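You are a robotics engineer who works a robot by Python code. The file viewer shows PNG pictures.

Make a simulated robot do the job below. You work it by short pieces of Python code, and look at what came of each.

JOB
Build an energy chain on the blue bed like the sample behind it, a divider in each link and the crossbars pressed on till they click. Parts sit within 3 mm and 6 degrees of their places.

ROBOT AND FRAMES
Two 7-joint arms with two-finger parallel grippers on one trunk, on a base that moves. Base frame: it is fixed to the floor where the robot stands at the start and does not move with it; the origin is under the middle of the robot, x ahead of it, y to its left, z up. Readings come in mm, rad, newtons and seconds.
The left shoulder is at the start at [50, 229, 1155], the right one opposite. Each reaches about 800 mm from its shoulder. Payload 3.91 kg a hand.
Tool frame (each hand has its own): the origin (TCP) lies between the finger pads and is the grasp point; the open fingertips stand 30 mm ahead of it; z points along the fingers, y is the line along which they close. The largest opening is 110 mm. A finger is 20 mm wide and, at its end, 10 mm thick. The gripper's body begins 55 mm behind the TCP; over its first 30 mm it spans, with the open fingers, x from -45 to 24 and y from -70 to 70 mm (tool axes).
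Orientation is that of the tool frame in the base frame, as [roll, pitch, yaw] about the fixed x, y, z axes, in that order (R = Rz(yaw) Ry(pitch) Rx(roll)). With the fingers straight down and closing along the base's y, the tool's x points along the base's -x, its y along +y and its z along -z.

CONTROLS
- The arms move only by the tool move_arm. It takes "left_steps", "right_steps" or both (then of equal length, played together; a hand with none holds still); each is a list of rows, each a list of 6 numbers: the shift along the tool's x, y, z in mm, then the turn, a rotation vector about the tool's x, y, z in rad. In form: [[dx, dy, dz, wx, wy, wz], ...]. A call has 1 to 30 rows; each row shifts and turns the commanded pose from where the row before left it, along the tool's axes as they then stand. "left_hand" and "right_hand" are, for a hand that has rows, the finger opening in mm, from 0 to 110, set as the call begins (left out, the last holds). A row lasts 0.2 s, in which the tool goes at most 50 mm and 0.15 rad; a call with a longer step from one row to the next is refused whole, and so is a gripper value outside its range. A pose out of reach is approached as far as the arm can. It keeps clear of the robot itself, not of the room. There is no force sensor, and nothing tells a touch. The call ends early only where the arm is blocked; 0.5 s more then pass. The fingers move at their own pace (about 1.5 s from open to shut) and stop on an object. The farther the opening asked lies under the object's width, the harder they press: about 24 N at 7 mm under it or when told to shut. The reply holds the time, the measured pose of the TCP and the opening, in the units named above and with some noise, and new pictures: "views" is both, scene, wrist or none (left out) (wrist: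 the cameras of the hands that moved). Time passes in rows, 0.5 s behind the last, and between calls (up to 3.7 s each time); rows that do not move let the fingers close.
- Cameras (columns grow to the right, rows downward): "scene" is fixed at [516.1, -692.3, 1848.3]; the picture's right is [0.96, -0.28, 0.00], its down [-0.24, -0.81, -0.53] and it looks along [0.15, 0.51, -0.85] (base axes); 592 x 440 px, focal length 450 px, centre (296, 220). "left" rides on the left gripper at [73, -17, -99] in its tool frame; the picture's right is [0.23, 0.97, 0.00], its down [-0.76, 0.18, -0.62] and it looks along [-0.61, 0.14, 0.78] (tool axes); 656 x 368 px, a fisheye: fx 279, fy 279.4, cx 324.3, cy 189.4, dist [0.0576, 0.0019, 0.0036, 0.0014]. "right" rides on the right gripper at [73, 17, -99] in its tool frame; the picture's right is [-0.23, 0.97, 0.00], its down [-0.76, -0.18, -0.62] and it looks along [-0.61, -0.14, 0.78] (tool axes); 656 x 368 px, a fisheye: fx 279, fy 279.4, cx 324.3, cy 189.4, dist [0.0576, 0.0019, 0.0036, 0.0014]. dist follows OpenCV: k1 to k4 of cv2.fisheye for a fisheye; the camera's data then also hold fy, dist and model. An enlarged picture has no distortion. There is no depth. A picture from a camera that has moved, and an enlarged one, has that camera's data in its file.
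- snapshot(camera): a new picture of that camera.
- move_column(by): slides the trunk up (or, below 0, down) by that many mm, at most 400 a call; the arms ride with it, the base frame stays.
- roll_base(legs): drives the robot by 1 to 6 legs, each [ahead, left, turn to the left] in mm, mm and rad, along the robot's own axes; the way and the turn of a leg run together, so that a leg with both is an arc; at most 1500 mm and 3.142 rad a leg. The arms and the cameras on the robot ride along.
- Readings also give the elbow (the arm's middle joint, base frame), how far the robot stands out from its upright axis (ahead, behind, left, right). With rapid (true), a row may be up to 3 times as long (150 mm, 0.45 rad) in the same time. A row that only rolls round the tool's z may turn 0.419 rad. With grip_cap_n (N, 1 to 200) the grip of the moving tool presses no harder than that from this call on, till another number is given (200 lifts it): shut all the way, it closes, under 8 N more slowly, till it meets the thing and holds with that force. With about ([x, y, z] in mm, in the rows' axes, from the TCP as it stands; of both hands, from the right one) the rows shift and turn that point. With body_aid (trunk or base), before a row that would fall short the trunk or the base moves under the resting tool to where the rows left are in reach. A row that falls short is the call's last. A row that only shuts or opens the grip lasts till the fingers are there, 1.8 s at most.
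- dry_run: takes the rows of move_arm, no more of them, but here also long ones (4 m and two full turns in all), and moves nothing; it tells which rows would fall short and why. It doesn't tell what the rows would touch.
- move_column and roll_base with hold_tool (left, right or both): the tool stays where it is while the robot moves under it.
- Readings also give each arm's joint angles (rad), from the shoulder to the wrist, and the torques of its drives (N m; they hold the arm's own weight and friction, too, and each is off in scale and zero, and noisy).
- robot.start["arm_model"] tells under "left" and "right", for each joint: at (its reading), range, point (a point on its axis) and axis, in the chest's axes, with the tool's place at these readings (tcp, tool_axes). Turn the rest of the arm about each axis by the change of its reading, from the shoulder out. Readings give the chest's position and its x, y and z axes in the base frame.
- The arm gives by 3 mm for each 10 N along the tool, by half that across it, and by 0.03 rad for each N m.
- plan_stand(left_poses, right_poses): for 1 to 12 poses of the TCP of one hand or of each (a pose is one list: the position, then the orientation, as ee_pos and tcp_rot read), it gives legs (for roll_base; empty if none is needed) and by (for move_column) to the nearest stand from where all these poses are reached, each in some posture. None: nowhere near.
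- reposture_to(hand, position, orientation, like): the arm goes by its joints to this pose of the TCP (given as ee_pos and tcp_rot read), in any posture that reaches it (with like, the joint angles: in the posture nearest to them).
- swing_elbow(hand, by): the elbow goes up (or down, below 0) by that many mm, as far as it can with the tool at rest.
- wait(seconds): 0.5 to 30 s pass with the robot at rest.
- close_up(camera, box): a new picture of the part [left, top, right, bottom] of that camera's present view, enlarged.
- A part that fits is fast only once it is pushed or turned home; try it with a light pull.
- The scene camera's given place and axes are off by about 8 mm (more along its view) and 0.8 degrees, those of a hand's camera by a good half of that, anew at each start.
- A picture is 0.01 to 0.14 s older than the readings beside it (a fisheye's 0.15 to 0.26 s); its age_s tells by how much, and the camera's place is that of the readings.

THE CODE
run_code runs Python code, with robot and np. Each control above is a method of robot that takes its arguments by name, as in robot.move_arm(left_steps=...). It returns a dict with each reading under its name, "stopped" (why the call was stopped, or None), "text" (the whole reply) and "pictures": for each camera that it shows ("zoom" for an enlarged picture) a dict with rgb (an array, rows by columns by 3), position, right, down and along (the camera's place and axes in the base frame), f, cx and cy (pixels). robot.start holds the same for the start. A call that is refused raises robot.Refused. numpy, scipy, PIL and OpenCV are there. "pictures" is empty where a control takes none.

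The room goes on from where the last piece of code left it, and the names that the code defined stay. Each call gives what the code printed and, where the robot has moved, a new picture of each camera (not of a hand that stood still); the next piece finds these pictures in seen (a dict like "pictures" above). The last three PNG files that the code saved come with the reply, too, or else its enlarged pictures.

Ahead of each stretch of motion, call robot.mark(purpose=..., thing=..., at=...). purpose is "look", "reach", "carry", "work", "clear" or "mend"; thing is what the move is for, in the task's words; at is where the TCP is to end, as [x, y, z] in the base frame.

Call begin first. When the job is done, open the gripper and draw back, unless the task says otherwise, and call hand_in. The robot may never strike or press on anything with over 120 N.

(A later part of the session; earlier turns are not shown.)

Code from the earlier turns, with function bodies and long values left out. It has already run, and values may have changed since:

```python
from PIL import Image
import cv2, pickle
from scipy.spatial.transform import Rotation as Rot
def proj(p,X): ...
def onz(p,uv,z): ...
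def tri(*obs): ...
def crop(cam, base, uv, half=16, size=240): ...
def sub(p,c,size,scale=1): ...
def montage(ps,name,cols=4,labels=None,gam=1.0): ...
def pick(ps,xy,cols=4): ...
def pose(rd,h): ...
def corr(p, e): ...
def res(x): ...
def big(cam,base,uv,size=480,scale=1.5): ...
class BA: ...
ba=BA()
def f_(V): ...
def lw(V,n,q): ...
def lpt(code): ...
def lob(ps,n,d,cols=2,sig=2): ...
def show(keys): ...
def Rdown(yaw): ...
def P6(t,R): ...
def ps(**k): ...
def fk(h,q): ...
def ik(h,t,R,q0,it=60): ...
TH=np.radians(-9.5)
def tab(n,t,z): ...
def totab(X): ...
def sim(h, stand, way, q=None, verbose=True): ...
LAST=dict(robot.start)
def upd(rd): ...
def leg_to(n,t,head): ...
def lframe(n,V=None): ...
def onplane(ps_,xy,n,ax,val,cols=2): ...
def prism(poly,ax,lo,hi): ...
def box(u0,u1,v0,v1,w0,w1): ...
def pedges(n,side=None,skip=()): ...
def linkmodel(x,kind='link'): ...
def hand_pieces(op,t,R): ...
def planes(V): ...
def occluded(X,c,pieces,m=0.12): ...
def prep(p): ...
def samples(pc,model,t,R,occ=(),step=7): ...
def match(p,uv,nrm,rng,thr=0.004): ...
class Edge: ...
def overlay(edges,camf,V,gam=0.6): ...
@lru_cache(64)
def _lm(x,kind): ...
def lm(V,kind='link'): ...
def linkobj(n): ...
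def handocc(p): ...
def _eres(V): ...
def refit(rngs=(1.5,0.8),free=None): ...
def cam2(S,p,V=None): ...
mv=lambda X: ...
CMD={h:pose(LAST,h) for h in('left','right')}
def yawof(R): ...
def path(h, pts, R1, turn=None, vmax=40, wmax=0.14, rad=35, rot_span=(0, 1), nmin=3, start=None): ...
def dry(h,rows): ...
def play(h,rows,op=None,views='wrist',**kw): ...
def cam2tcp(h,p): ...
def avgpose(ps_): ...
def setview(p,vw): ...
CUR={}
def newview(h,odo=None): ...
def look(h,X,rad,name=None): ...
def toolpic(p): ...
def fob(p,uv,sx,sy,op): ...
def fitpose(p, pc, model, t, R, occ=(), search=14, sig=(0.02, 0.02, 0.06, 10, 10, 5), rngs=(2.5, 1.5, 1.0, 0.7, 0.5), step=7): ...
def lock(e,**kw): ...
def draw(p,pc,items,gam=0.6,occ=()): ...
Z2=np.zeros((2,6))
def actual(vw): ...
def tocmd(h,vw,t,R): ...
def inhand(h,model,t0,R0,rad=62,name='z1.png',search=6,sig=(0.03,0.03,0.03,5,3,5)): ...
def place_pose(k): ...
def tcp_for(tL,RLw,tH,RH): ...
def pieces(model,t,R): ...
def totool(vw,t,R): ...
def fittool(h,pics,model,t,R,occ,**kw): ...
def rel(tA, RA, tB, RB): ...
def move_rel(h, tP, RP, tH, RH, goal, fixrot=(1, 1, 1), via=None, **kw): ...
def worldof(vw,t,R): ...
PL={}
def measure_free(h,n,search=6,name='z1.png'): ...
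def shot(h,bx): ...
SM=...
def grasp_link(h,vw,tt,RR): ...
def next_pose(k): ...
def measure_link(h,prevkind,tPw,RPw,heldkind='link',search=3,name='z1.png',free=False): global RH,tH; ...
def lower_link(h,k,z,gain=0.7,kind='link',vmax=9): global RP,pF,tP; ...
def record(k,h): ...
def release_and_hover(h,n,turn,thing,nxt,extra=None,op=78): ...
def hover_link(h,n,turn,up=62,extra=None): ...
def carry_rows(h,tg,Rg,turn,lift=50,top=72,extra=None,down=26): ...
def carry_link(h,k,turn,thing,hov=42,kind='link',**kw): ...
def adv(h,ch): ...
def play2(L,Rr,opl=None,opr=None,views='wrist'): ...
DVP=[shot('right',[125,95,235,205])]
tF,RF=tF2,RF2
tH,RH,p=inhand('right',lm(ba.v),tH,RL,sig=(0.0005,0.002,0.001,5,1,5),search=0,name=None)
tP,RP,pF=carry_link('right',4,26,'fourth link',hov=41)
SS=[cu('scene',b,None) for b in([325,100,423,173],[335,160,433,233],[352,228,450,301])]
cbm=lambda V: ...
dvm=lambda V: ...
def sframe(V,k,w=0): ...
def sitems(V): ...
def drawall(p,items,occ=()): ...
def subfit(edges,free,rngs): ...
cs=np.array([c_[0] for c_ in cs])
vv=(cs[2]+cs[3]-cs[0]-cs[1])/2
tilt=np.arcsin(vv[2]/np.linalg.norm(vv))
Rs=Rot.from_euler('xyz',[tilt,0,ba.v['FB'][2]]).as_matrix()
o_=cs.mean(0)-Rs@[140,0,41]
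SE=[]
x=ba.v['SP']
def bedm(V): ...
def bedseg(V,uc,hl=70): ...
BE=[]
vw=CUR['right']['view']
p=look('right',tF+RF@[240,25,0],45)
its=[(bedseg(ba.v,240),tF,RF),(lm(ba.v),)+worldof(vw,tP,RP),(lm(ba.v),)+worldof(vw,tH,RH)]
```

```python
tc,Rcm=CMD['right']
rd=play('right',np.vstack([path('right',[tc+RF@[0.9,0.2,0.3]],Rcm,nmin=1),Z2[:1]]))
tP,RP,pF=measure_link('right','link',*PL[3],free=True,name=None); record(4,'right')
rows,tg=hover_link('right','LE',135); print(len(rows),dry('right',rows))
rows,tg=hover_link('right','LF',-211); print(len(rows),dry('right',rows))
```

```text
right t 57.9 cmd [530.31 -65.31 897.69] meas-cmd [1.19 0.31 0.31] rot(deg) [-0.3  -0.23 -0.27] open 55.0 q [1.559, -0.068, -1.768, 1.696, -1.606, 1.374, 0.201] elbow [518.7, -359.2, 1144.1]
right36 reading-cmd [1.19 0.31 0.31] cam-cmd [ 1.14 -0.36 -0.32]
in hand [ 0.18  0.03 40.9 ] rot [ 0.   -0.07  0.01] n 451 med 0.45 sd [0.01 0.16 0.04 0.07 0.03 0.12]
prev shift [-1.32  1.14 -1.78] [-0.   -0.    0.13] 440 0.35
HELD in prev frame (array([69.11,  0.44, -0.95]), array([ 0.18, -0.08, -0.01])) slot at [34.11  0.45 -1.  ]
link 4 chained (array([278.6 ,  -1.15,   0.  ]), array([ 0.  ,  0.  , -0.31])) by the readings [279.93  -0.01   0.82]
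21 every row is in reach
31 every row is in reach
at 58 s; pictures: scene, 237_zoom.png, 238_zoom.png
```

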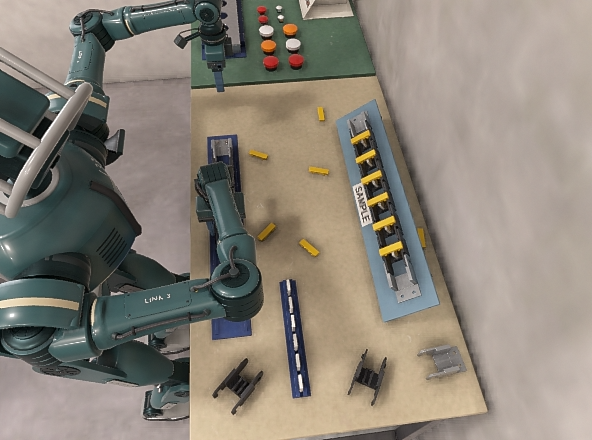

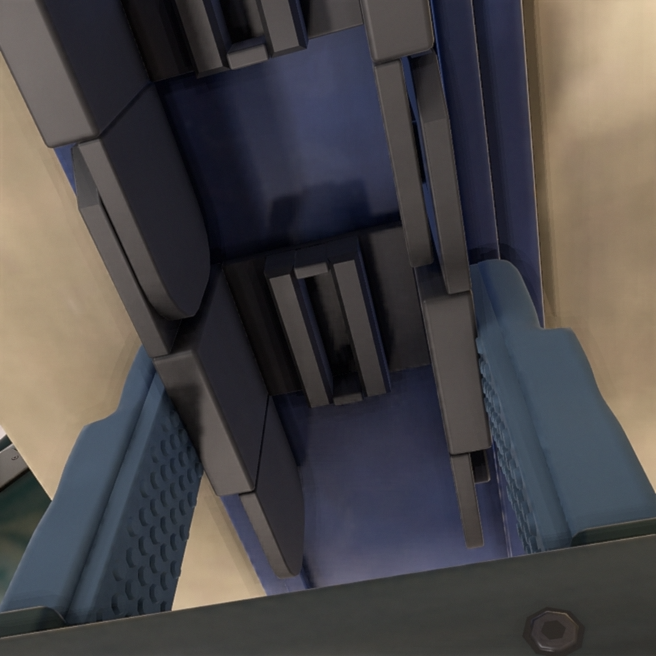

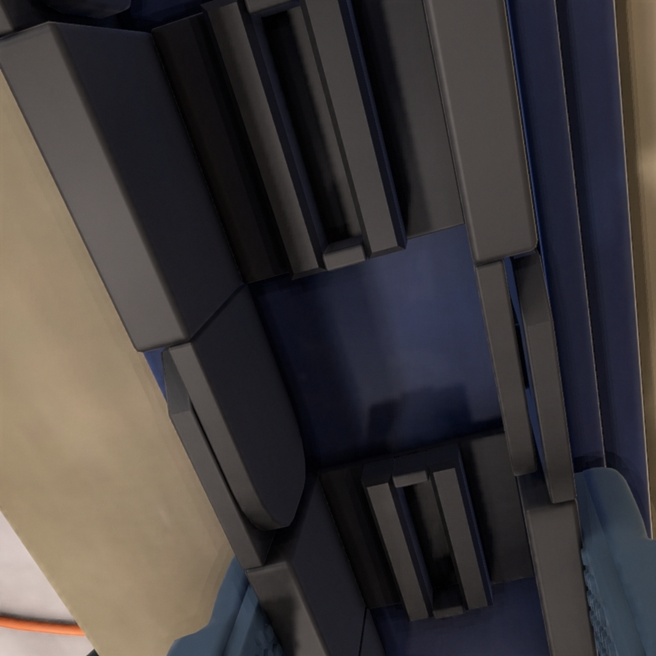

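```python
p_new=look('right',tF+RF@[240,25,0],45)
def warp_to(pa,pb):
    # pb resampled into pa's pixels (same camera on the tool)
    H=np.array([[pa['f']/pb['f'],0,pa['cx']-pb['cx']*pa['f']/pb['f']],[0,pa['f']/pb['f'],pa['cy']-pb['cy']*pa['f']/pb['f']]])
    return cv2.warpAffine(pb['rgb'],H,pa['rgb'].shape[1::-1],flags=cv2.INTER_CUBIC)
A=p['rgb'].mean(2); Bm=warp_to(p,p_new).mean(2)
g=lambda a:(255*(a/255)**0.6).astype(np.uint8)
Image.fromarray(np.dstack([g(A),g(Bm),g(Bm)])).save('z1.png')
```

```text
at 58 s; pictures: z1.png
```

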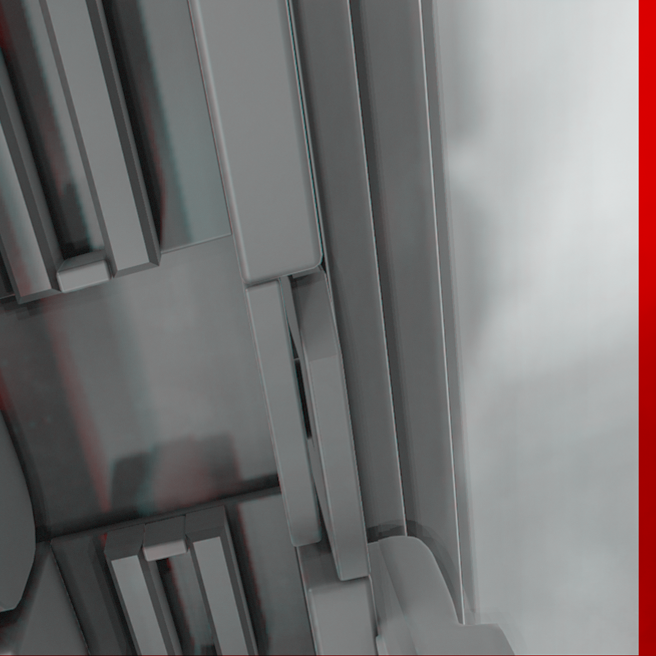

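```python
vw,tt,RR=release_and_hover('right','LE',135,'fourth link','fifth link')
```

```text
21 every row is in reach
right t 58.7 cmd [530.31 -65.31 897.69] meas-cmd [1.19 0.21 0.31] rot(deg) [-0.18 -0.19 -0.27] open 78.1 q [1.559, -0.068, -1.768, 1.696, -1.607, 1.374, 0.201] elbow [518.7, -359.2, 1144.1]
right t 63.5 cmd [ 479.32 -444.51  947.14] meas-cmd [-0.52  0.61 -0.84] rot(deg) [ 0.14  0.17 -0.33] open 78.1 q [1.677, 1.286, -1.749, 2.302, -1.595, 1.494, -2.908] elbow [266.5, -654.1, 1161.0]
right37 reading-cmd [-0.52  0.61 -0.84] cam-cmd [-1.38 -0.11 -0.37]
LE n 559 med 0.23 rot [-0.08  0.46 -0.04] shift [-0.7  -0.56 -1.08]
in tool [ 0.09 -1.11 97.47]
at 64 s; pictures: scene, right, z1.png
```

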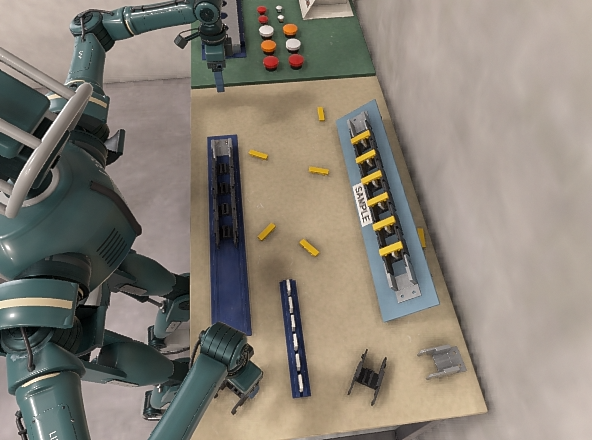

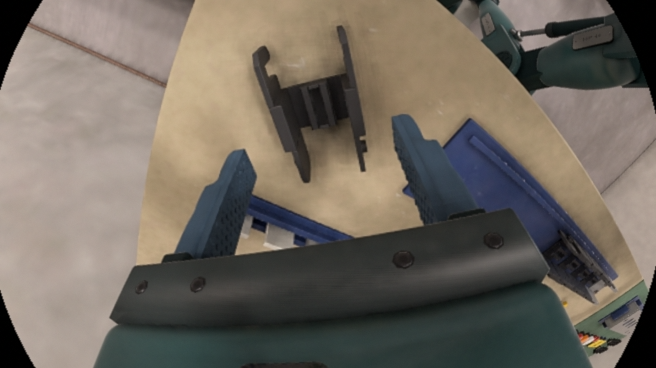

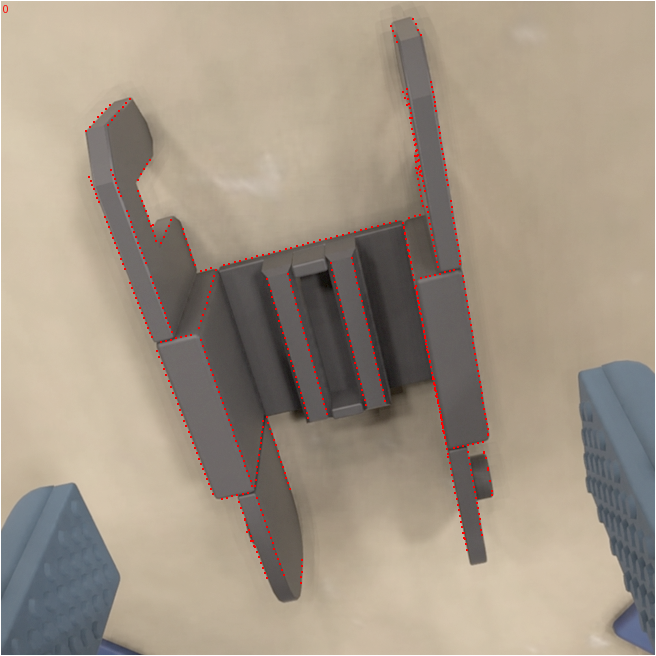

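```python
def scene_chain(ks,extra=lambda k:[],name='z2.png'):
    out=[]
    for k in ks:
        t,R=(tF,RF) if k==0 else PL[k]
        p=look('scene',t+[0,0,17],72); pc=ba.cam(p); kind='FB' if k==0 else 'EB' if k==7 else 'link'
        occ=[V for j in(k-1,k+1) if j==0 or j in PL for V in pieces(lm(ba.v,'FB' if j==0 else 'EB' if j==7 else 'link'),*((tF,RF) if j==0 else PL[j]))]+extra(k)
        tt,RR,inf=fitpose(p,pc,lm(ba.v,kind),t,R,occ,search=2.5,sig=(1e-4,1e-4,0.02,3,3,0.01),step=4,rngs=(1.5,1,0.7,0.7))
        d,a=rel(tF,RF,tt,RR); print(k,'off its place',d-[70*k,0,0],'yaw',a[2].round(2),inf['n'],inf['med'].round(2))
        q=draw(p,pc,[(lm(ba.v,kind),tt,RR)],occ=occ); out.append(dict(q,rgb=q['rgb'][:,76:516]))
    if name: montage(out,name,cols=3)
scene_chain([0,1,2,3,4])
tH,RH,p=grasp_link('right',vw,tt,RR)
tP,RP,pF=carry_link('right',5,-135,'fifth link',hov=41)
```

```text
0 off its place [ 0.09 -0.19  0.  ] yaw 0.11 356 0.3
1 off its place [-0.23 -0.4   0.  ] yaw -0.16 479 0.35
2 off its place [-0.56 -0.57  0.  ] yaw -0.17 486 0.29
3 off its place [-0.44 -0.51  0.  ] yaw 0.18 490 0.29
4 off its place [-0.24  0.06  0.  ] yaw -0.15 554 0.28
right t 64.7 cmd [ 479.57 -445.33  891.67] meas-cmd [-1.17  1.63 -0.87] rot(deg) [ 0.05 -0.12 -0.08] open 78.1 q [1.539, 1.265, -1.819, 2.278, -1.766, 1.365, -2.897] elbow [274.3, -654.8, 1146.1]
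right t 65.5 cmd [ 479.57 -445.33  891.67] meas-cmd [-1.17  1.63 -0.77] rot(deg) [ 0.   -0.16 -0.08] open 55.3 q [1.539, 1.265, -1.819, 2.278, -1.766, 1.365, -2.897] elbow [274.3, -654.8, 1146.1]
right38 reading-cmd [-1.17  1.63 -0.77] cam-cmd [-1.03  0.79 -0.66]
in hand [-0.47 -0.1  40.76] rot [-0.07  0.57  0.05] n 488 med 0.18 sd [0.08 0.13 0.04 0.05 0.04 0.09]
23 every row is in reach
right t 70.8 cmd [ 519.01 -131.63  937.72] meas-cmd [ 1.19  2.03 -1.12] rot(deg) [ 0.04  0.25 -0.12] open 55.3 q [1.623, 0.148, -1.696, 1.925, -1.557, 1.45, 0.202] elbow [512.0, -426.3, 1164.0]
right39 reading-cmd [ 1.19  2.03 -1.12] cam-cmd [0.25 0.96 0.48]
in hand [-0.44 -0.11 40.65] rot [-0.   -0.01  0.08] n 478 med 0.28 sd [0.01 0.03 0.04 0.05 0.02 0.08]
prev shift [-0.92  0.57 -0.18] [-0.01  0.    0.27] 521 0.27
HELD in prev frame (array([67.37, -0.41, 40.6 ]), array([-0.19,  0.11, -0.17])) slot at [32.37 -0.3  40.67]
at 71 s; pictures: scene, right, z2.png, z1.png
```

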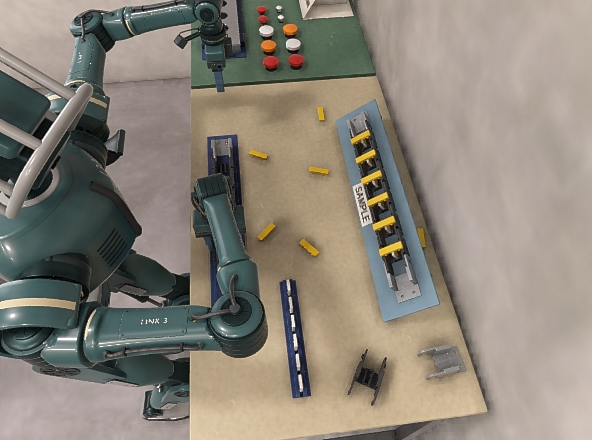

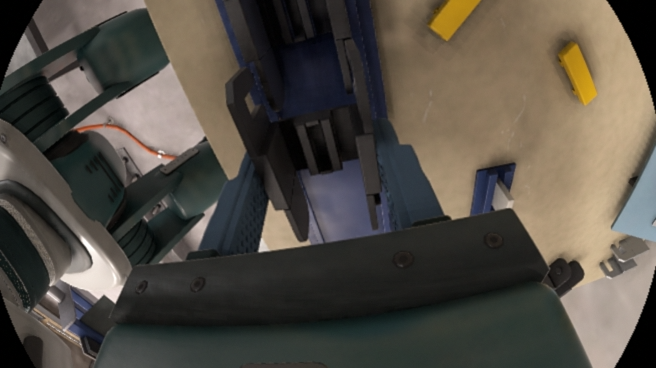

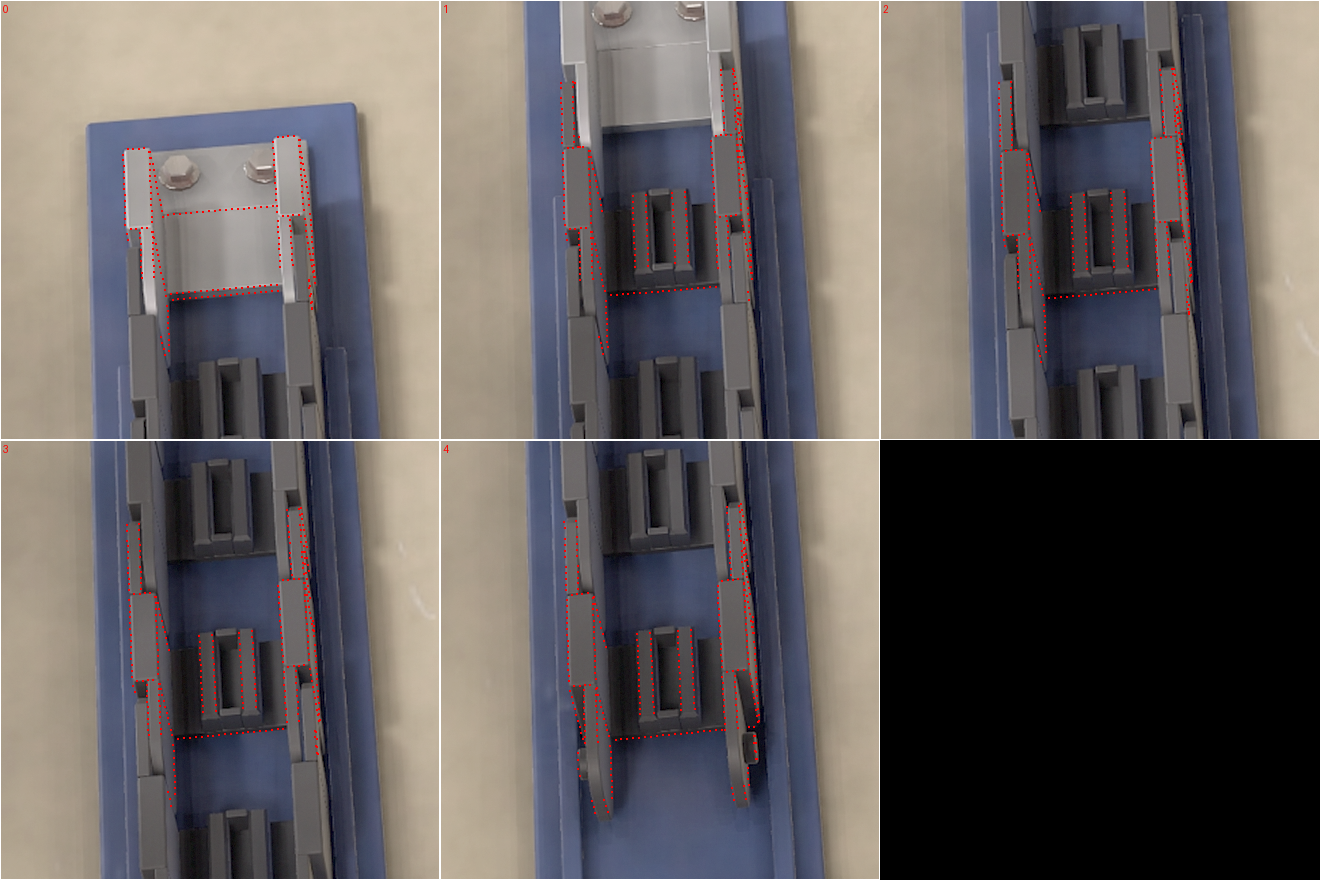

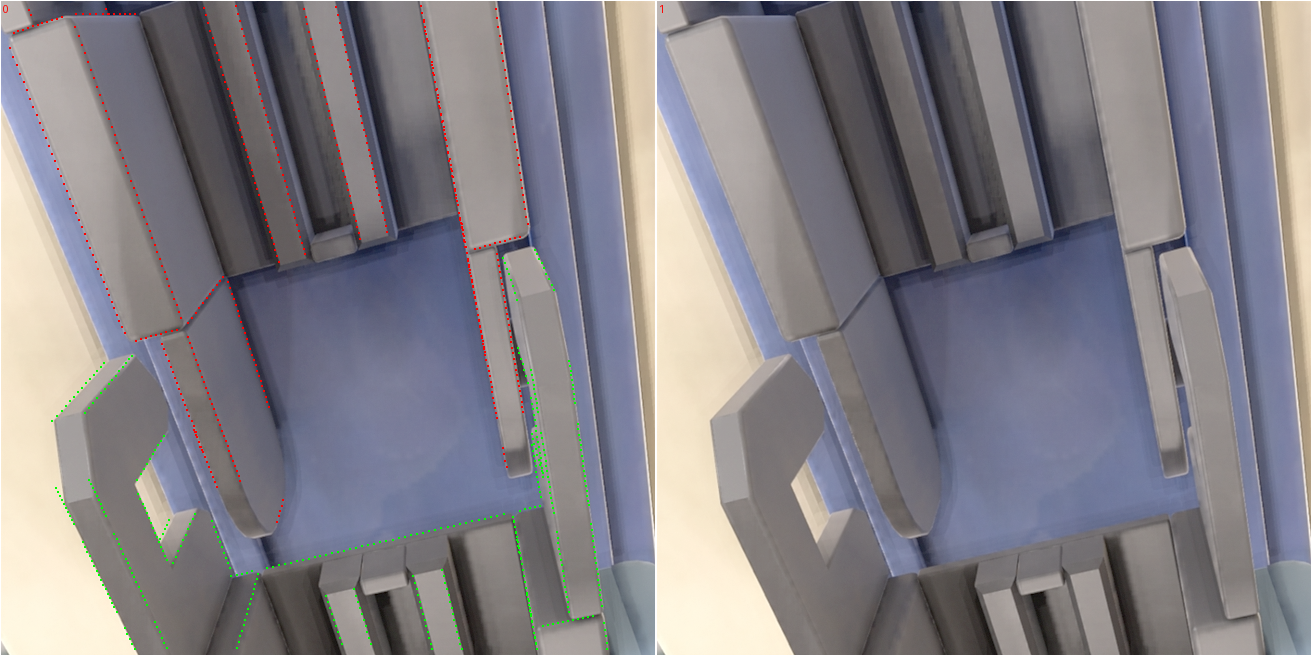

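```python
for k,o in zip((1,2,3,4),((-0.3,-0.3),(-0.6,-0.4),(-0.5,-0.4),(-0.3,0.1))): PL[k]=(tF+RF@[70*k+o[0],o[1],0],RF)
d,a=lower_link('right',5,38,gain=0.75)
def finish_link(h,k,kind='link'):
    d,a=rel(tP,RP,tH,RH); sl=RP.T@(tH+RH@[-35,0,0]-tP)
    if abs(sl[1])>0.55 or abs(sl[0]-34.8)>1.0: print('not yet'); return False
    d,a=lower_link(h,k,32,gain=0,kind=kind)
    if d[2]<33.6 and abs(a[1])<1.2 and abs(d[1])<1.0:
        lower_link(h,k,-0.8,gain=0.5,kind=kind); return True
    return False
print(finish_link('right',5))
```

```text
right t 71.9 cmd [ 518.91 -133.61  935.12] meas-cmd [0.19 1.41 0.18] rot(deg) [ 0.02  0.14 -0.12] open 55.3 q [1.62, 0.155, -1.702, 1.932, -1.564, 1.445, 0.202] elbow [512.2, -427.0, 1162.9]
[9.67, 0.19, 6.25, 0.39, -0.15, -0.03, 0.08]
right40 reading-cmd [0.19 1.41 0.18] cam-cmd [0.1  1.77 0.67]
in hand [-0.47 -0.11 40.57] rot [-0.   -0.19  0.  ] n 474 med 0.28 sd [0.01 0.15 0.04 0.06 0.02 0.1 ]
prev shift [ 0.52 -0.6   0.08] [-0.    0.   -0.11] 481 0.24
HELD in prev frame (array([69.7 , -0.71, 39.1 ]), array([-0.14, -0.08, -0.11])) slot at [34.7  -0.64 39.06]
not yet
False
at 72 s; pictures: scene, z1.png
```

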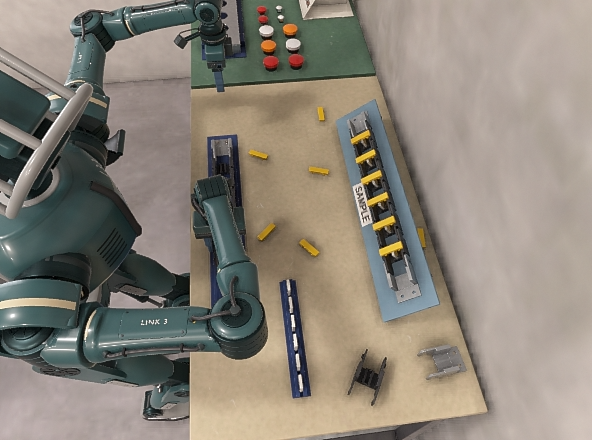

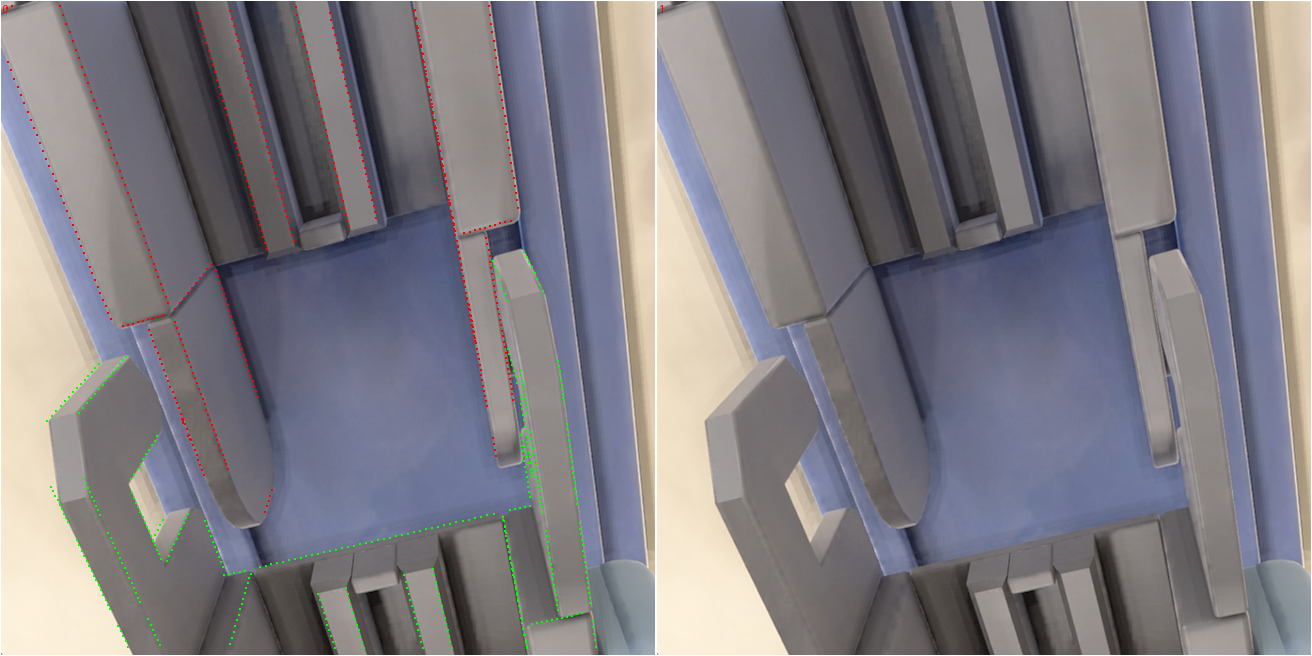

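```python
d,a=lower_link('right',5,32,gain=0.5)
if d[2]<33.6 and abs(a[1])<1.2 and abs(d[1])<1.0:
    d,a=lower_link('right',5,-0.8,gain=0.4)
```

```text
right t 73.0 cmd [ 519.22 -133.83  928.02] meas-cmd [0.78 1.53 0.28] rot(deg) [ 0.02  0.14 -0.12] open 55.3 q [1.607, 0.154, -1.716, 1.927, -1.58, 1.436, 0.199] elbow [511.4, -431.5, 1160.0]
[9.45, 0.34, 5.93, -0.03, -0.19, -0.13, 0.04]
right41 reading-cmd [0.78 1.53 0.28] cam-cmd [ 0.84  0.82 -0.98]
in hand [-0.46 -0.11 40.59] rot [-0.    0.03 -0.01] n 472 med 0.3 sd [0.01 0.15 0.04 0.06 0.02 0.1 ]
prev shift [ 0.22 -0.86  0.31] [-0.    0.   -0.09] 428 0.21
HELD in prev frame (array([69.9 ,  0.61, 31.43]), array([-0.12, -0.1 , -0.08])) slot at [34.9   0.66 31.37]
right t 74.5 cmd [ 519.01 -133.87  895.78] meas-cmd [1.09 0.67 1.12] rot(deg) [ 0.14  0.12 -0.12] open 55.3 q [1.553, 0.147, -1.77, 1.911, -1.649, 1.391, 0.201] elbow [510.6, -426.8, 1142.3]
[9.6, -1.06, 5.03, 0.84, -0.14, 0.1, 0.13]
right42 reading-cmd [1.09 0.67 1.12] cam-cmd [0.62 0.7  1.38]
in hand [-0.49 -0.12 40.7 ] rot [0.   0.38 0.04] n 457 med 0.37 sd [0.01 0.17 0.04 0.06 0.03 0.1 ]
prev shift [-0.6  -0.55 -0.33] [-0.   -0.   -0.06] 453 0.27
HELD in prev frame (array([69.58,  0.13,  0.05]), array([-0.19,  0.42, -0.17])) slot at [34.58  0.23  0.3 ]
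at 75 s; pictures: scene, right, z1.png
```

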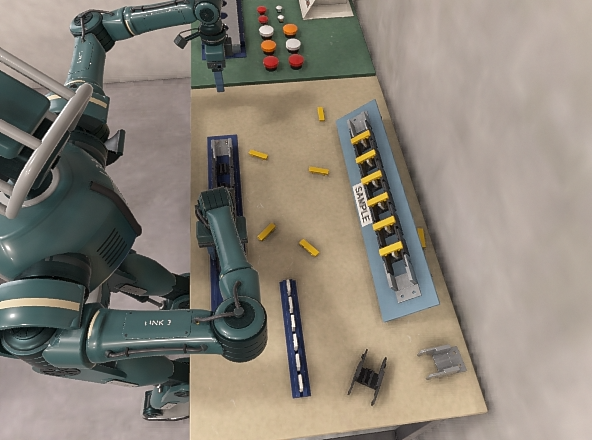

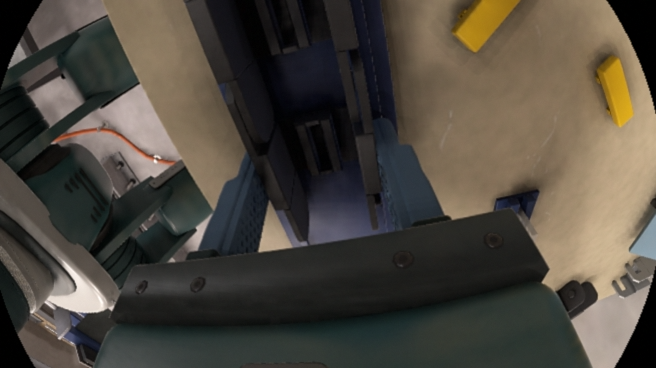

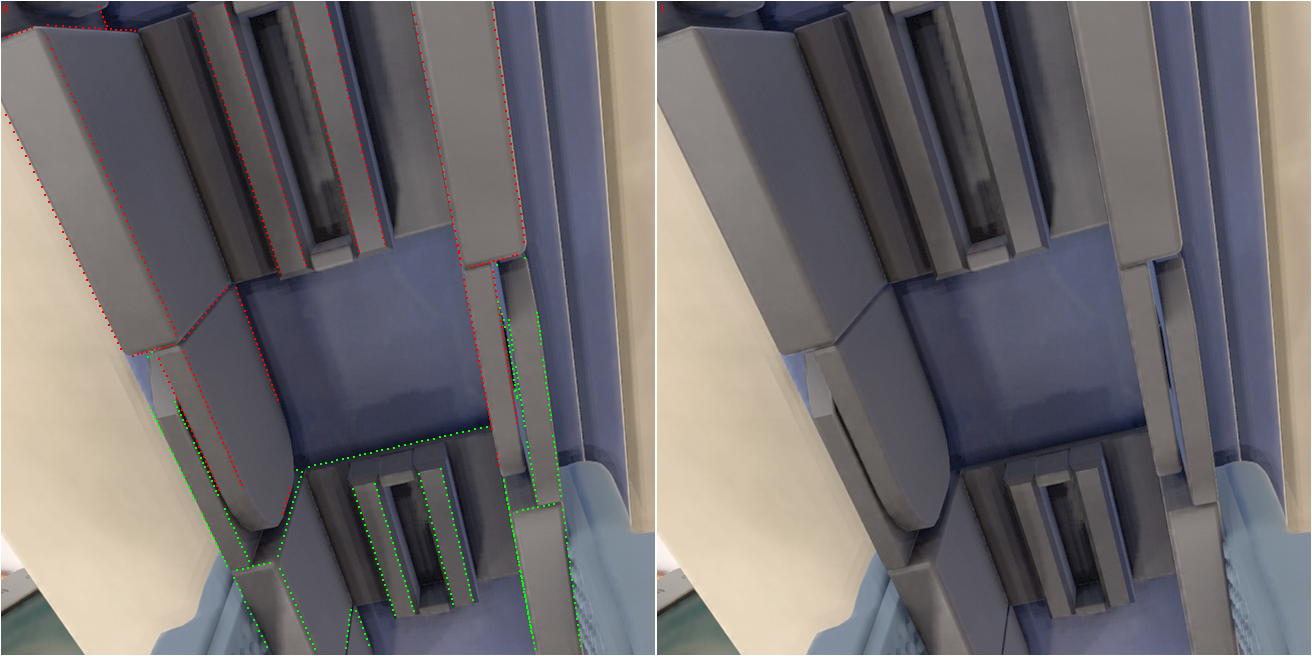

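```python
record(5,'right')
vw,tt,RR=release_and_hover('right','LF',-211,'fifth link','sixth link')
```

```text
link 5 chained (array([349.28,   0.15,   0.  ]), array([ 0.  ,  0.  , -0.23])) by the readings [349.87  -0.39   0.38]
31 every row is in reach
right t 75.3 cmd [ 519.01 -133.87  895.78] meas-cmd [ 1.39  1.57 -0.08] rot(deg) [ 0.14  0.12 -0.12] open 78.6 q [1.553, 0.147, -1.772, 1.909, -1.651, 1.391, 0.201] elbow [511.6, -427.3, 1138.4]
right t 82.4 cmd [ 747.16 -504.69  947.14] meas-cmd [-0.86 -0.01 -0.74] rot(deg) [-0.2   0.21 -0.01] open 78.6 q [1.614, 0.583, -1.747, 0.969, -1.456, 1.468, 2.484] elbow [450.7, -545.4, 1167.8]
right43 reading-cmd [-0.86 -0.01 -0.74] cam-cmd [-1.18  0.95 -0.75]
LF n 552 med 0.22 rot [-0.05  0.56  0.1 ] shift [-0.39  0.48 -0.75]
in tool [-0.86 -0.5  97.  ]
at 82 s; pictures: scene, right, z1.png
```

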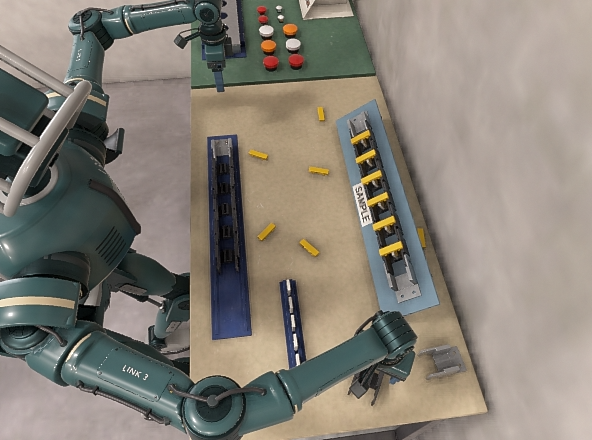

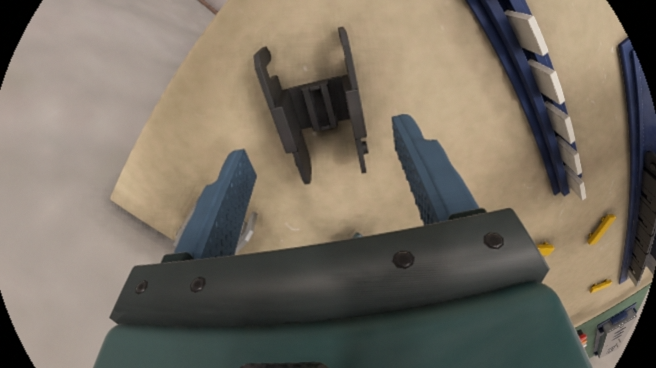

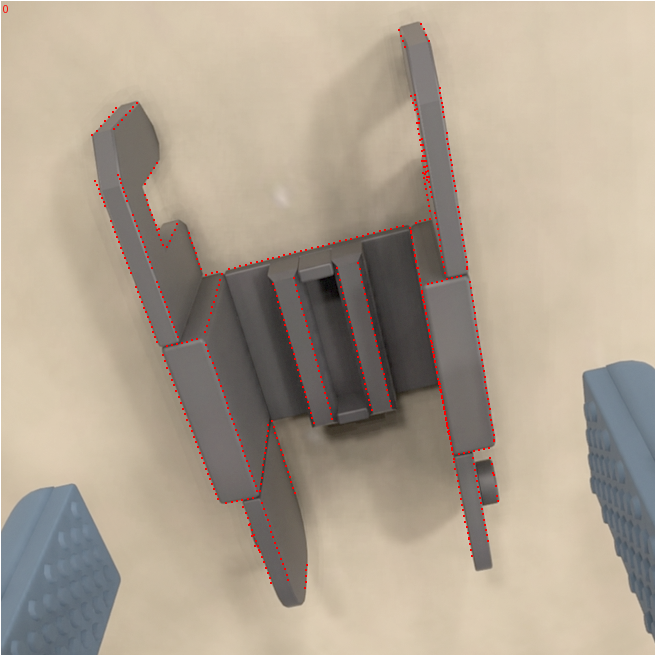

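```python
DVP+=[shot('right',[480,0,590,110]),shot('right',[510,85,620,205])]
scene_chain([4,5],name=None)
PL[5]=(tF+RF@[349.7,0.1,0],RF)
tH,RH,p=grasp_link('right',vw,tt,RR)
tP,RP,pF=carry_link('right',6,211,'sixth link',hov=40)
```

```text
4 off its place [-0.26  0.21  0.  ] yaw -0.09 492 0.3
5 off its place [-0.62  0.42  0.  ] yaw -0.05 555 0.26
right t 83.7 cmd [ 747.79 -504.68  892.14] meas-cmd [-1.29 -0.12  0.56] rot(deg) [ 0.2   0.12 -0.14] open 78.6 q [1.517, 0.56, -1.754, 0.922, -1.473, 1.374, 2.461] elbow [456.1, -538.4, 1137.9]
right t 84.4 cmd [ 747.79 -504.68  892.14] meas-cmd [-1.19 -0.02  0.56] rot(deg) [ 0.2   0.12 -0.14] open 54.8 q [1.517, 0.56, -1.754, 0.922, -1.473, 1.374, 2.461] elbow [456.1, -538.4, 1137.9]
right44 reading-cmd [-1.19 -0.02  0.56] cam-cmd [-0.41  0.53  0.51]
in hand [ 0.68 -0.22 42.86] rot [ 0.2   0.65 -0.03] n 496 med 0.18 sd [0.08 0.13 0.04 0.05 0.04 0.09]
33 every row is in reach
right t 91.8 cmd [ 508.31 -203.02  938.83] meas-cmd [ 0.79 -0.88 -0.83] rot(deg) [ 0.11 -0.14 -0.21] open 54.8 q [1.644, 0.396, -1.714, 2.117, -1.574, 1.447, 0.148] elbow [484.2, -497.2, 1168.2]
right45 reading-cmd [ 0.79 -0.88 -0.83] cam-cmd [ 0.37 -0.7   0.32]
in hand [ 0.72 -0.21 42.9 ] rot [-0.   -0.01 -0.02] n 492 med 0.17 sd [0.01 0.03 0.03 0.05 0.02 0.08]
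prev shift [-0.48 -0.58  0.76] [0.   0.   0.03] 426 0.25
HELD in prev frame (array([69.99,  1.31, 40.47]), array([ 0.07,  0.22, -0.2 ])) slot at [34.99  1.43 40.6 ]
at 92 s; pictures: scene, right, z1.png
```

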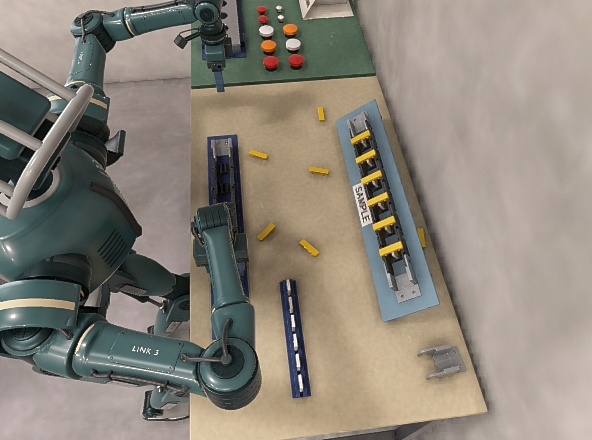

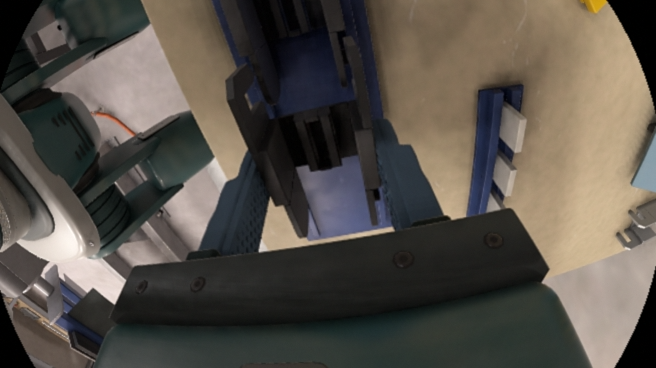

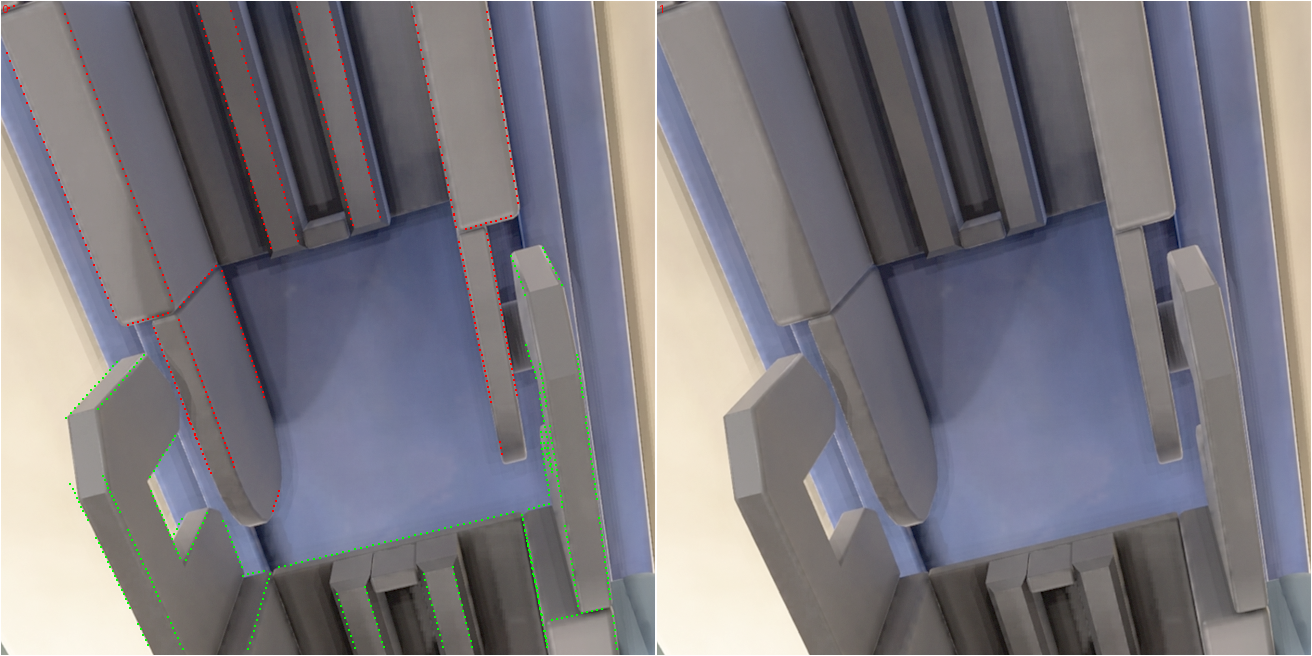

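```python
d,a=lower_link('right',6,37,gain=0.75)
print(finish_link('right',6))
```

```text
right t 92.9 cmd [ 507.25 -202.87  935.36] meas-cmd [ 0.25  1.67 -0.26] rot(deg) [ 0.25  0.01 -0.32] open 54.8 q [1.637, 0.394, -1.719, 2.121, -1.585, 1.442, 0.155] elbow [483.5, -501.0, 1169.2]
[9.25, -0.56, 5.84, 0.63, -0.17, -0.12, 0.06]
right46 reading-cmd [ 0.25  1.67 -0.26] cam-cmd [0.5  0.14 0.43]
in hand [ 0.68 -0.21 42.76] rot [-0.   -0.33 -0.  ] n 492 med 0.17 sd [0.01 0.14 0.03 0.05 0.02 0.1 ]
prev shift [ 1.12 -0.54  0.32] [-0.    0.   -0.03] 467 0.29
HELD in prev frame (array([69.99, -0.3 , 37.04]), array([-0.03, -0.07, -0.21])) slot at [34.99 -0.17 37.  ]
right t 94.0 cmd [ 507.25 -202.89  930.32] meas-cmd [ 0.25  0.09 -0.42] rot(deg) [ 0.25  0.01 -0.32] open 54.8 q [1.627, 0.393, -1.73, 2.119, -1.6, 1.435, 0.157] elbow [481.7, -497.3, 1163.4]
[9.98, -0.52, 5.96, 0.73, -0.19, -0.07, 0.07]
right47 reading-cmd [ 0.25  0.09 -0.42] cam-cmd [ 0.08 -0.23 -0.46]
in hand [ 0.69 -0.21 42.76] rot [-0.    0.02  0.  ] n 492 med 0.18 sd [0.01 0.14 0.03 0.05 0.02 0.09]
prev shift [-0.28 -1.04  0.3 ] [-0.    0.   -0.36] 480 0.29
HELD in prev frame (array([69.61,  0.56, 31.45]), array([-0.04, -0.07,  0.13])) slot at [34.61  0.48 31.41]
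right t 95.5 cmd [ 506.98 -203.19  898.07] meas-cmd [0.62 0.99 0.43] rot(deg) [ 0.37 -0.01 -0.32] open 54.8 q [1.567, 0.386, -1.784, 2.105, -1.684, 1.395, 0.161] elbow [483.3, -494.2, 1145.2]
[8.78, -0.08, 4.62, 1.3, -0.16, -0.07, 0.09]
right48 reading-cmd [0.62 0.99 0.43] cam-cmd [1.47 0.7  0.2 ]
in hand [ 0.7  -0.17 42.67] rot [0.   0.22 0.06] n 472 med 0.29 sd [0.01 0.15 0.04 0.06 0.02 0.1 ]
prev shift [ 0.48 -0.03  0.38] [ 0.   0.  -0.5] 506 0.31
HELD in prev frame (array([69.5 ,  0.26,  0.13]), array([-0.05,  0.36,  0.18])) slot at [34.5   0.15  0.35]
True
at 96 s; pictures: scene, right, z1.png
```

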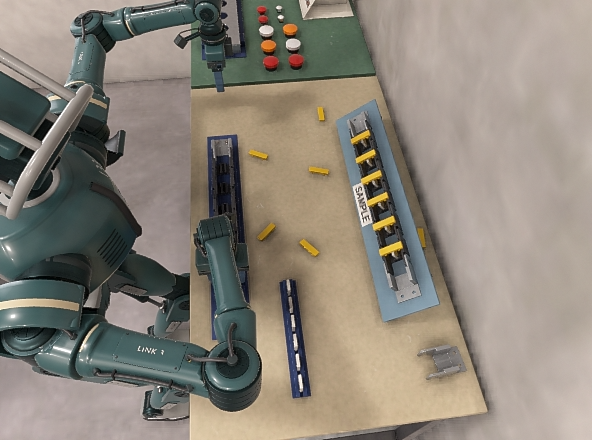

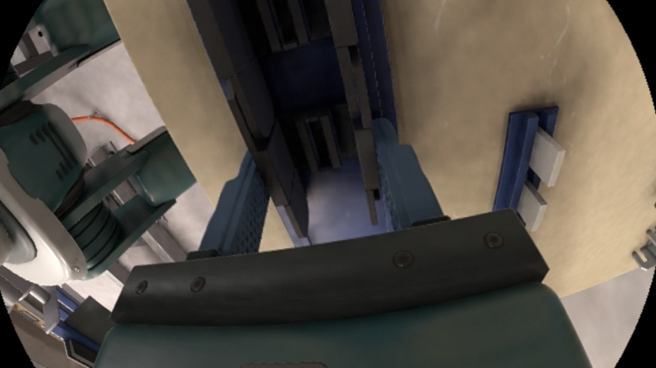

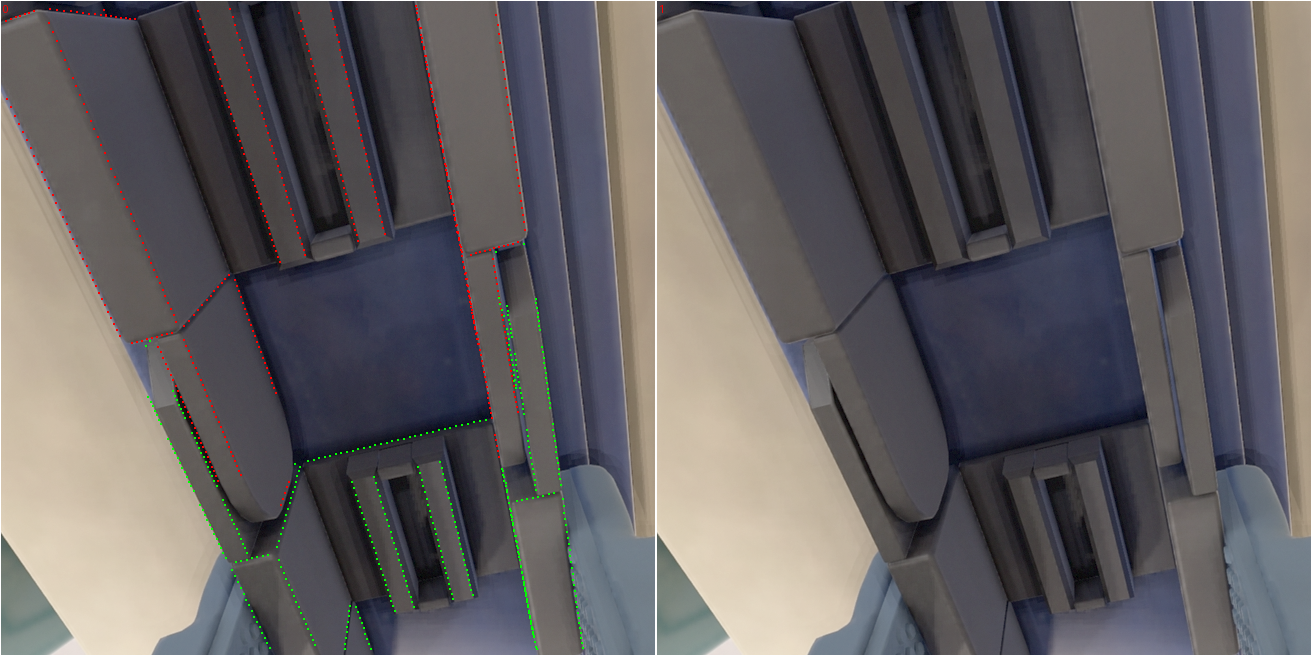

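```python
record(6,'right')
print('EB',totab(ba.v['EB']),np.degrees(ba.v['EB'][2]-TH))
qn=np.array(LAST['right_joint angles'])
for stB in[(-212,-290,48,1155),(-212,-330,45,1155),(-212,-250,55,1155)]:
    print(stB); q_=sim('right',stB,[('up',60,-120,1000,138),('hov',547,-361,948,185),('EB',547,-361,893,185),('back',169,-217,1000,138)],q=qn)
q_=sim('right',(-215,60,0,1155),[('p7',94,-190,898,90),('d1',232,-153,905,90),('p1',94,230,915,90),('d6',232,-365,905,90),('p6',94,-120,915,90)],q=qn)
q_=sim('left',(-215,60,0,1155),[('ctop',401,417,886,180),('p1',94,230,922,90),('p3',94,90,922,90)],q=np.array(LAST['left_joint angles']))
ps(right_poses=[P6(np.r_[ba.v['EB'][:2],893],Rdown(176)),P6(np.r_[ba.v['EB'][:2],950],Rdown(176))])
```

```text
link 6 chained (array([419.2 ,  -0.24,   0.  ]), array([ 0.  ,  0.  , -0.31])) by the readings [418.71  -0.27  -0.25]
EB [ 551.86 -362.52] 5.464561285926689
(-212, -290, 48, 1155)
up     err   0.0 worst   0.0 [ 1.75  0.6  -1.62  2.26 -1.42  1.52  0.08] elbow [ 286. -318.] 1202.0
hov    err   0.0 worst   0.0 [ 1.62  1.23 -1.71  0.98 -1.5   1.5  -2.65] elbow [ 285. -508.] 1158.0
EB     err   0.0 worst   0.0 [ 1.5   1.21 -1.74  0.94 -1.45  1.36 -2.67] elbow [ 287. -501.] 1142.0
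back   err   0.0 worst   0.0 [ 1.75  1.18 -1.62  2.39 -1.44  1.6  -0.36] elbow [ 289. -492.] 1178.0
(-212, -330, 45, 1155)
up     err   0.0 worst   0.0 [ 1.73  0.44 -1.61  2.07 -1.43  1.53 -0.01] elbow [ 268. -337.] 1201.0
hov    err   0.0 worst   0.0 [ 1.59  1.04 -1.69  0.87 -1.5   1.5  -2.62] elbow [ 290. -516.] 1156.0
EB     err   0.0 worst   0.0 [ 1.48  1.02 -1.69  0.83 -1.47  1.39 -2.64] elbow [ 291. -510.] 1136.0
back   err   0.0 worst   0.0 [ 1.73  0.96 -1.62  2.23 -1.45  1.58 -0.35] elbow [ 293. -491.] 1184.0
(-212, -250, 55, 1155)
up     err   0.0 worst   0.0 [ 1.78  0.85 -1.62  2.5  -1.4   1.52  0.19] elbow [ 308. -290.] 1201.0
hov    err   0.0 worst   1.7 [ 1.69  1.53 -1.76  1.08 -1.53  1.51 -2.72] elbow [ 276. -491.] 1155.0
EB     err   0.0 worst   0.0 [ 1.58  1.5  -1.85  1.05 -1.43  1.34 -2.73] elbow [ 280. -483.] 1150.0
back   err  13.3 worst  13.3 [ 2.02  1.53 -1.85  2.51 -1.39  1.66 -0.45] elbow [ 275. -492.] 1164.0
p7     err   0.0 worst   0.0 [ 1.64  1.21 -1.92  2.36 -1.76  1.35 -0.4 ] elbow [ -37. -452.] 1157.0
d1     err   0.0 worst   0.0 [ 1.63  0.84 -1.84  1.84 -1.59  1.34 -0.58] elbow [  56. -387.] 1163.0
p1     err   0.0 worst   0.0 [ 1.57 -0.28 -1.73  1.48 -1.56  1.42  0.18] elbow [128. -65.] 1151.0
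d6     err   0.0 worst   0.0 [ 1.68  1.24 -1.9   1.63 -1.55  1.35 -1.19] elbow [ -47. -456.] 1161.0
p6     err   0.0 worst   0.0 [ 1.66  0.94 -1.88  2.36 -1.7   1.37 -0.14] elbow [  33. -408.] 1168.0
ctop   err   0.0 worst   0.0 [ 1.41  0.57 -1.51  0.71  1.5  -1.45  0.14] elbow [103. 440.] 1113.0
p1     err   0.0 worst   0.0 [ 1.42  0.93 -1.59  2.36  1.41 -1.54 -0.13] elbow [ 35. 525.] 1125.0
p3     err   0.0 worst   0.0 [ 1.42  0.39 -1.58  2.13  1.42 -1.59  0.17] elbow [126. 389.] 1111.0
legs: [[0.0, -75.0, 0.0], [0.0, 0.0, 1.047]]
by: 0.0
at 96 s; pictures: scene
```

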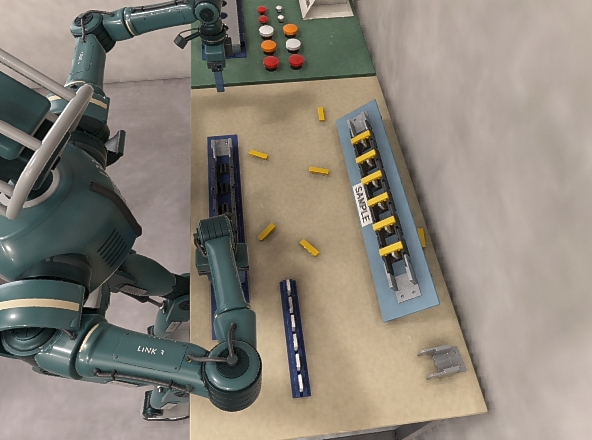

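```python
c=CMD['right'][0]; up=tab(130,-230,985)
rows=path('right',[c+[0,0,70],up],Rdown(80.5+20),turn=20,rot_span=(0.3,1)); print(len(rows),dry('right',rows))
robot.mark(purpose='clear',thing='sixth link',at=[float(v) for v in up])
play('right',np.zeros((1,6)),78,views=None)
play('right',rows,None,views=None)
def roll_to(n,t,head):
    b0=np.array(LAST['robot x, y, heading']); lg=leg_to(n,t,head); print(lg)
    rd=upd(robot.roll_base(legs=[lg])); rd=upd(robot.wait(seconds=0.5))
    b1=np.array(LAST['robot x, y, heading'])
    for h in CMD:
        D=Rot.from_euler('z',b1[2]-b0[2]).as_matrix(); t_,R_=CMD[h]
        CMD[h]=(np.r_[b1[:2],0]+D@(t_-np.r_[b0[:2],0]),D@R_); tm,Rm=pose(LAST,h)
        print(h,'meas-cmd',tm-CMD[h][0],np.degrees(Rot.from_matrix(Rm@CMD[h][1].T).as_rotvec()))
    print('stand',totab(b1),np.degrees(b1[2]-TH),rd['chest position'],rd['stands out'])
robot.mark(purpose='reach',thing='end bracket',at=[float(v) for v in np.r_[ba.v['EB'][:2],893]])
roll_to(-218,-215,55)
```

```text
6 every row is in reach
right t 96.3 cmd [ 506.98 -203.19  898.07] meas-cmd [-0.48  0.49 -0.57] rot(deg) [-0.19  0.14 -0.21] open 78.5 q [1.567, 0.379, -1.787, 2.1, -1.682, 1.4, 0.162] elbow [485.7, -493.5, 1144.6]
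right t 98.0 cmd [ 525.21 -321.09  985.  ] meas-cmd [-0.21  1.09  0.6 ] rot(deg) [ 0.35 -0.03 -0.23] open 78.5 q [1.703, 0.81, -1.651, 2.19, -1.487, 1.524, -0.546] elbow [396.8, -595.7, 1184.1]
[-57.556837880214815, -127.03438541638414, 0.95912480965742]
STOPPED stopped in leg 1: the robot was blocked (the scanner: something stands in the base's way); the commanded pose is now the measured one
left meas-cmd [-0.69 -1.47  0.1 ] [ 0.   -0.23  0.14]
right meas-cmd [-1.94  0.92  1.2 ] [ 0.26  0.05 -0.  ]
stand [-224.12 -208.46] 51.15403170601085 [180.1, -240.1, 1157.2] [415.0, 295.0, 590.0, 500.0]
at 105 s; pictures: scene, right, left
```

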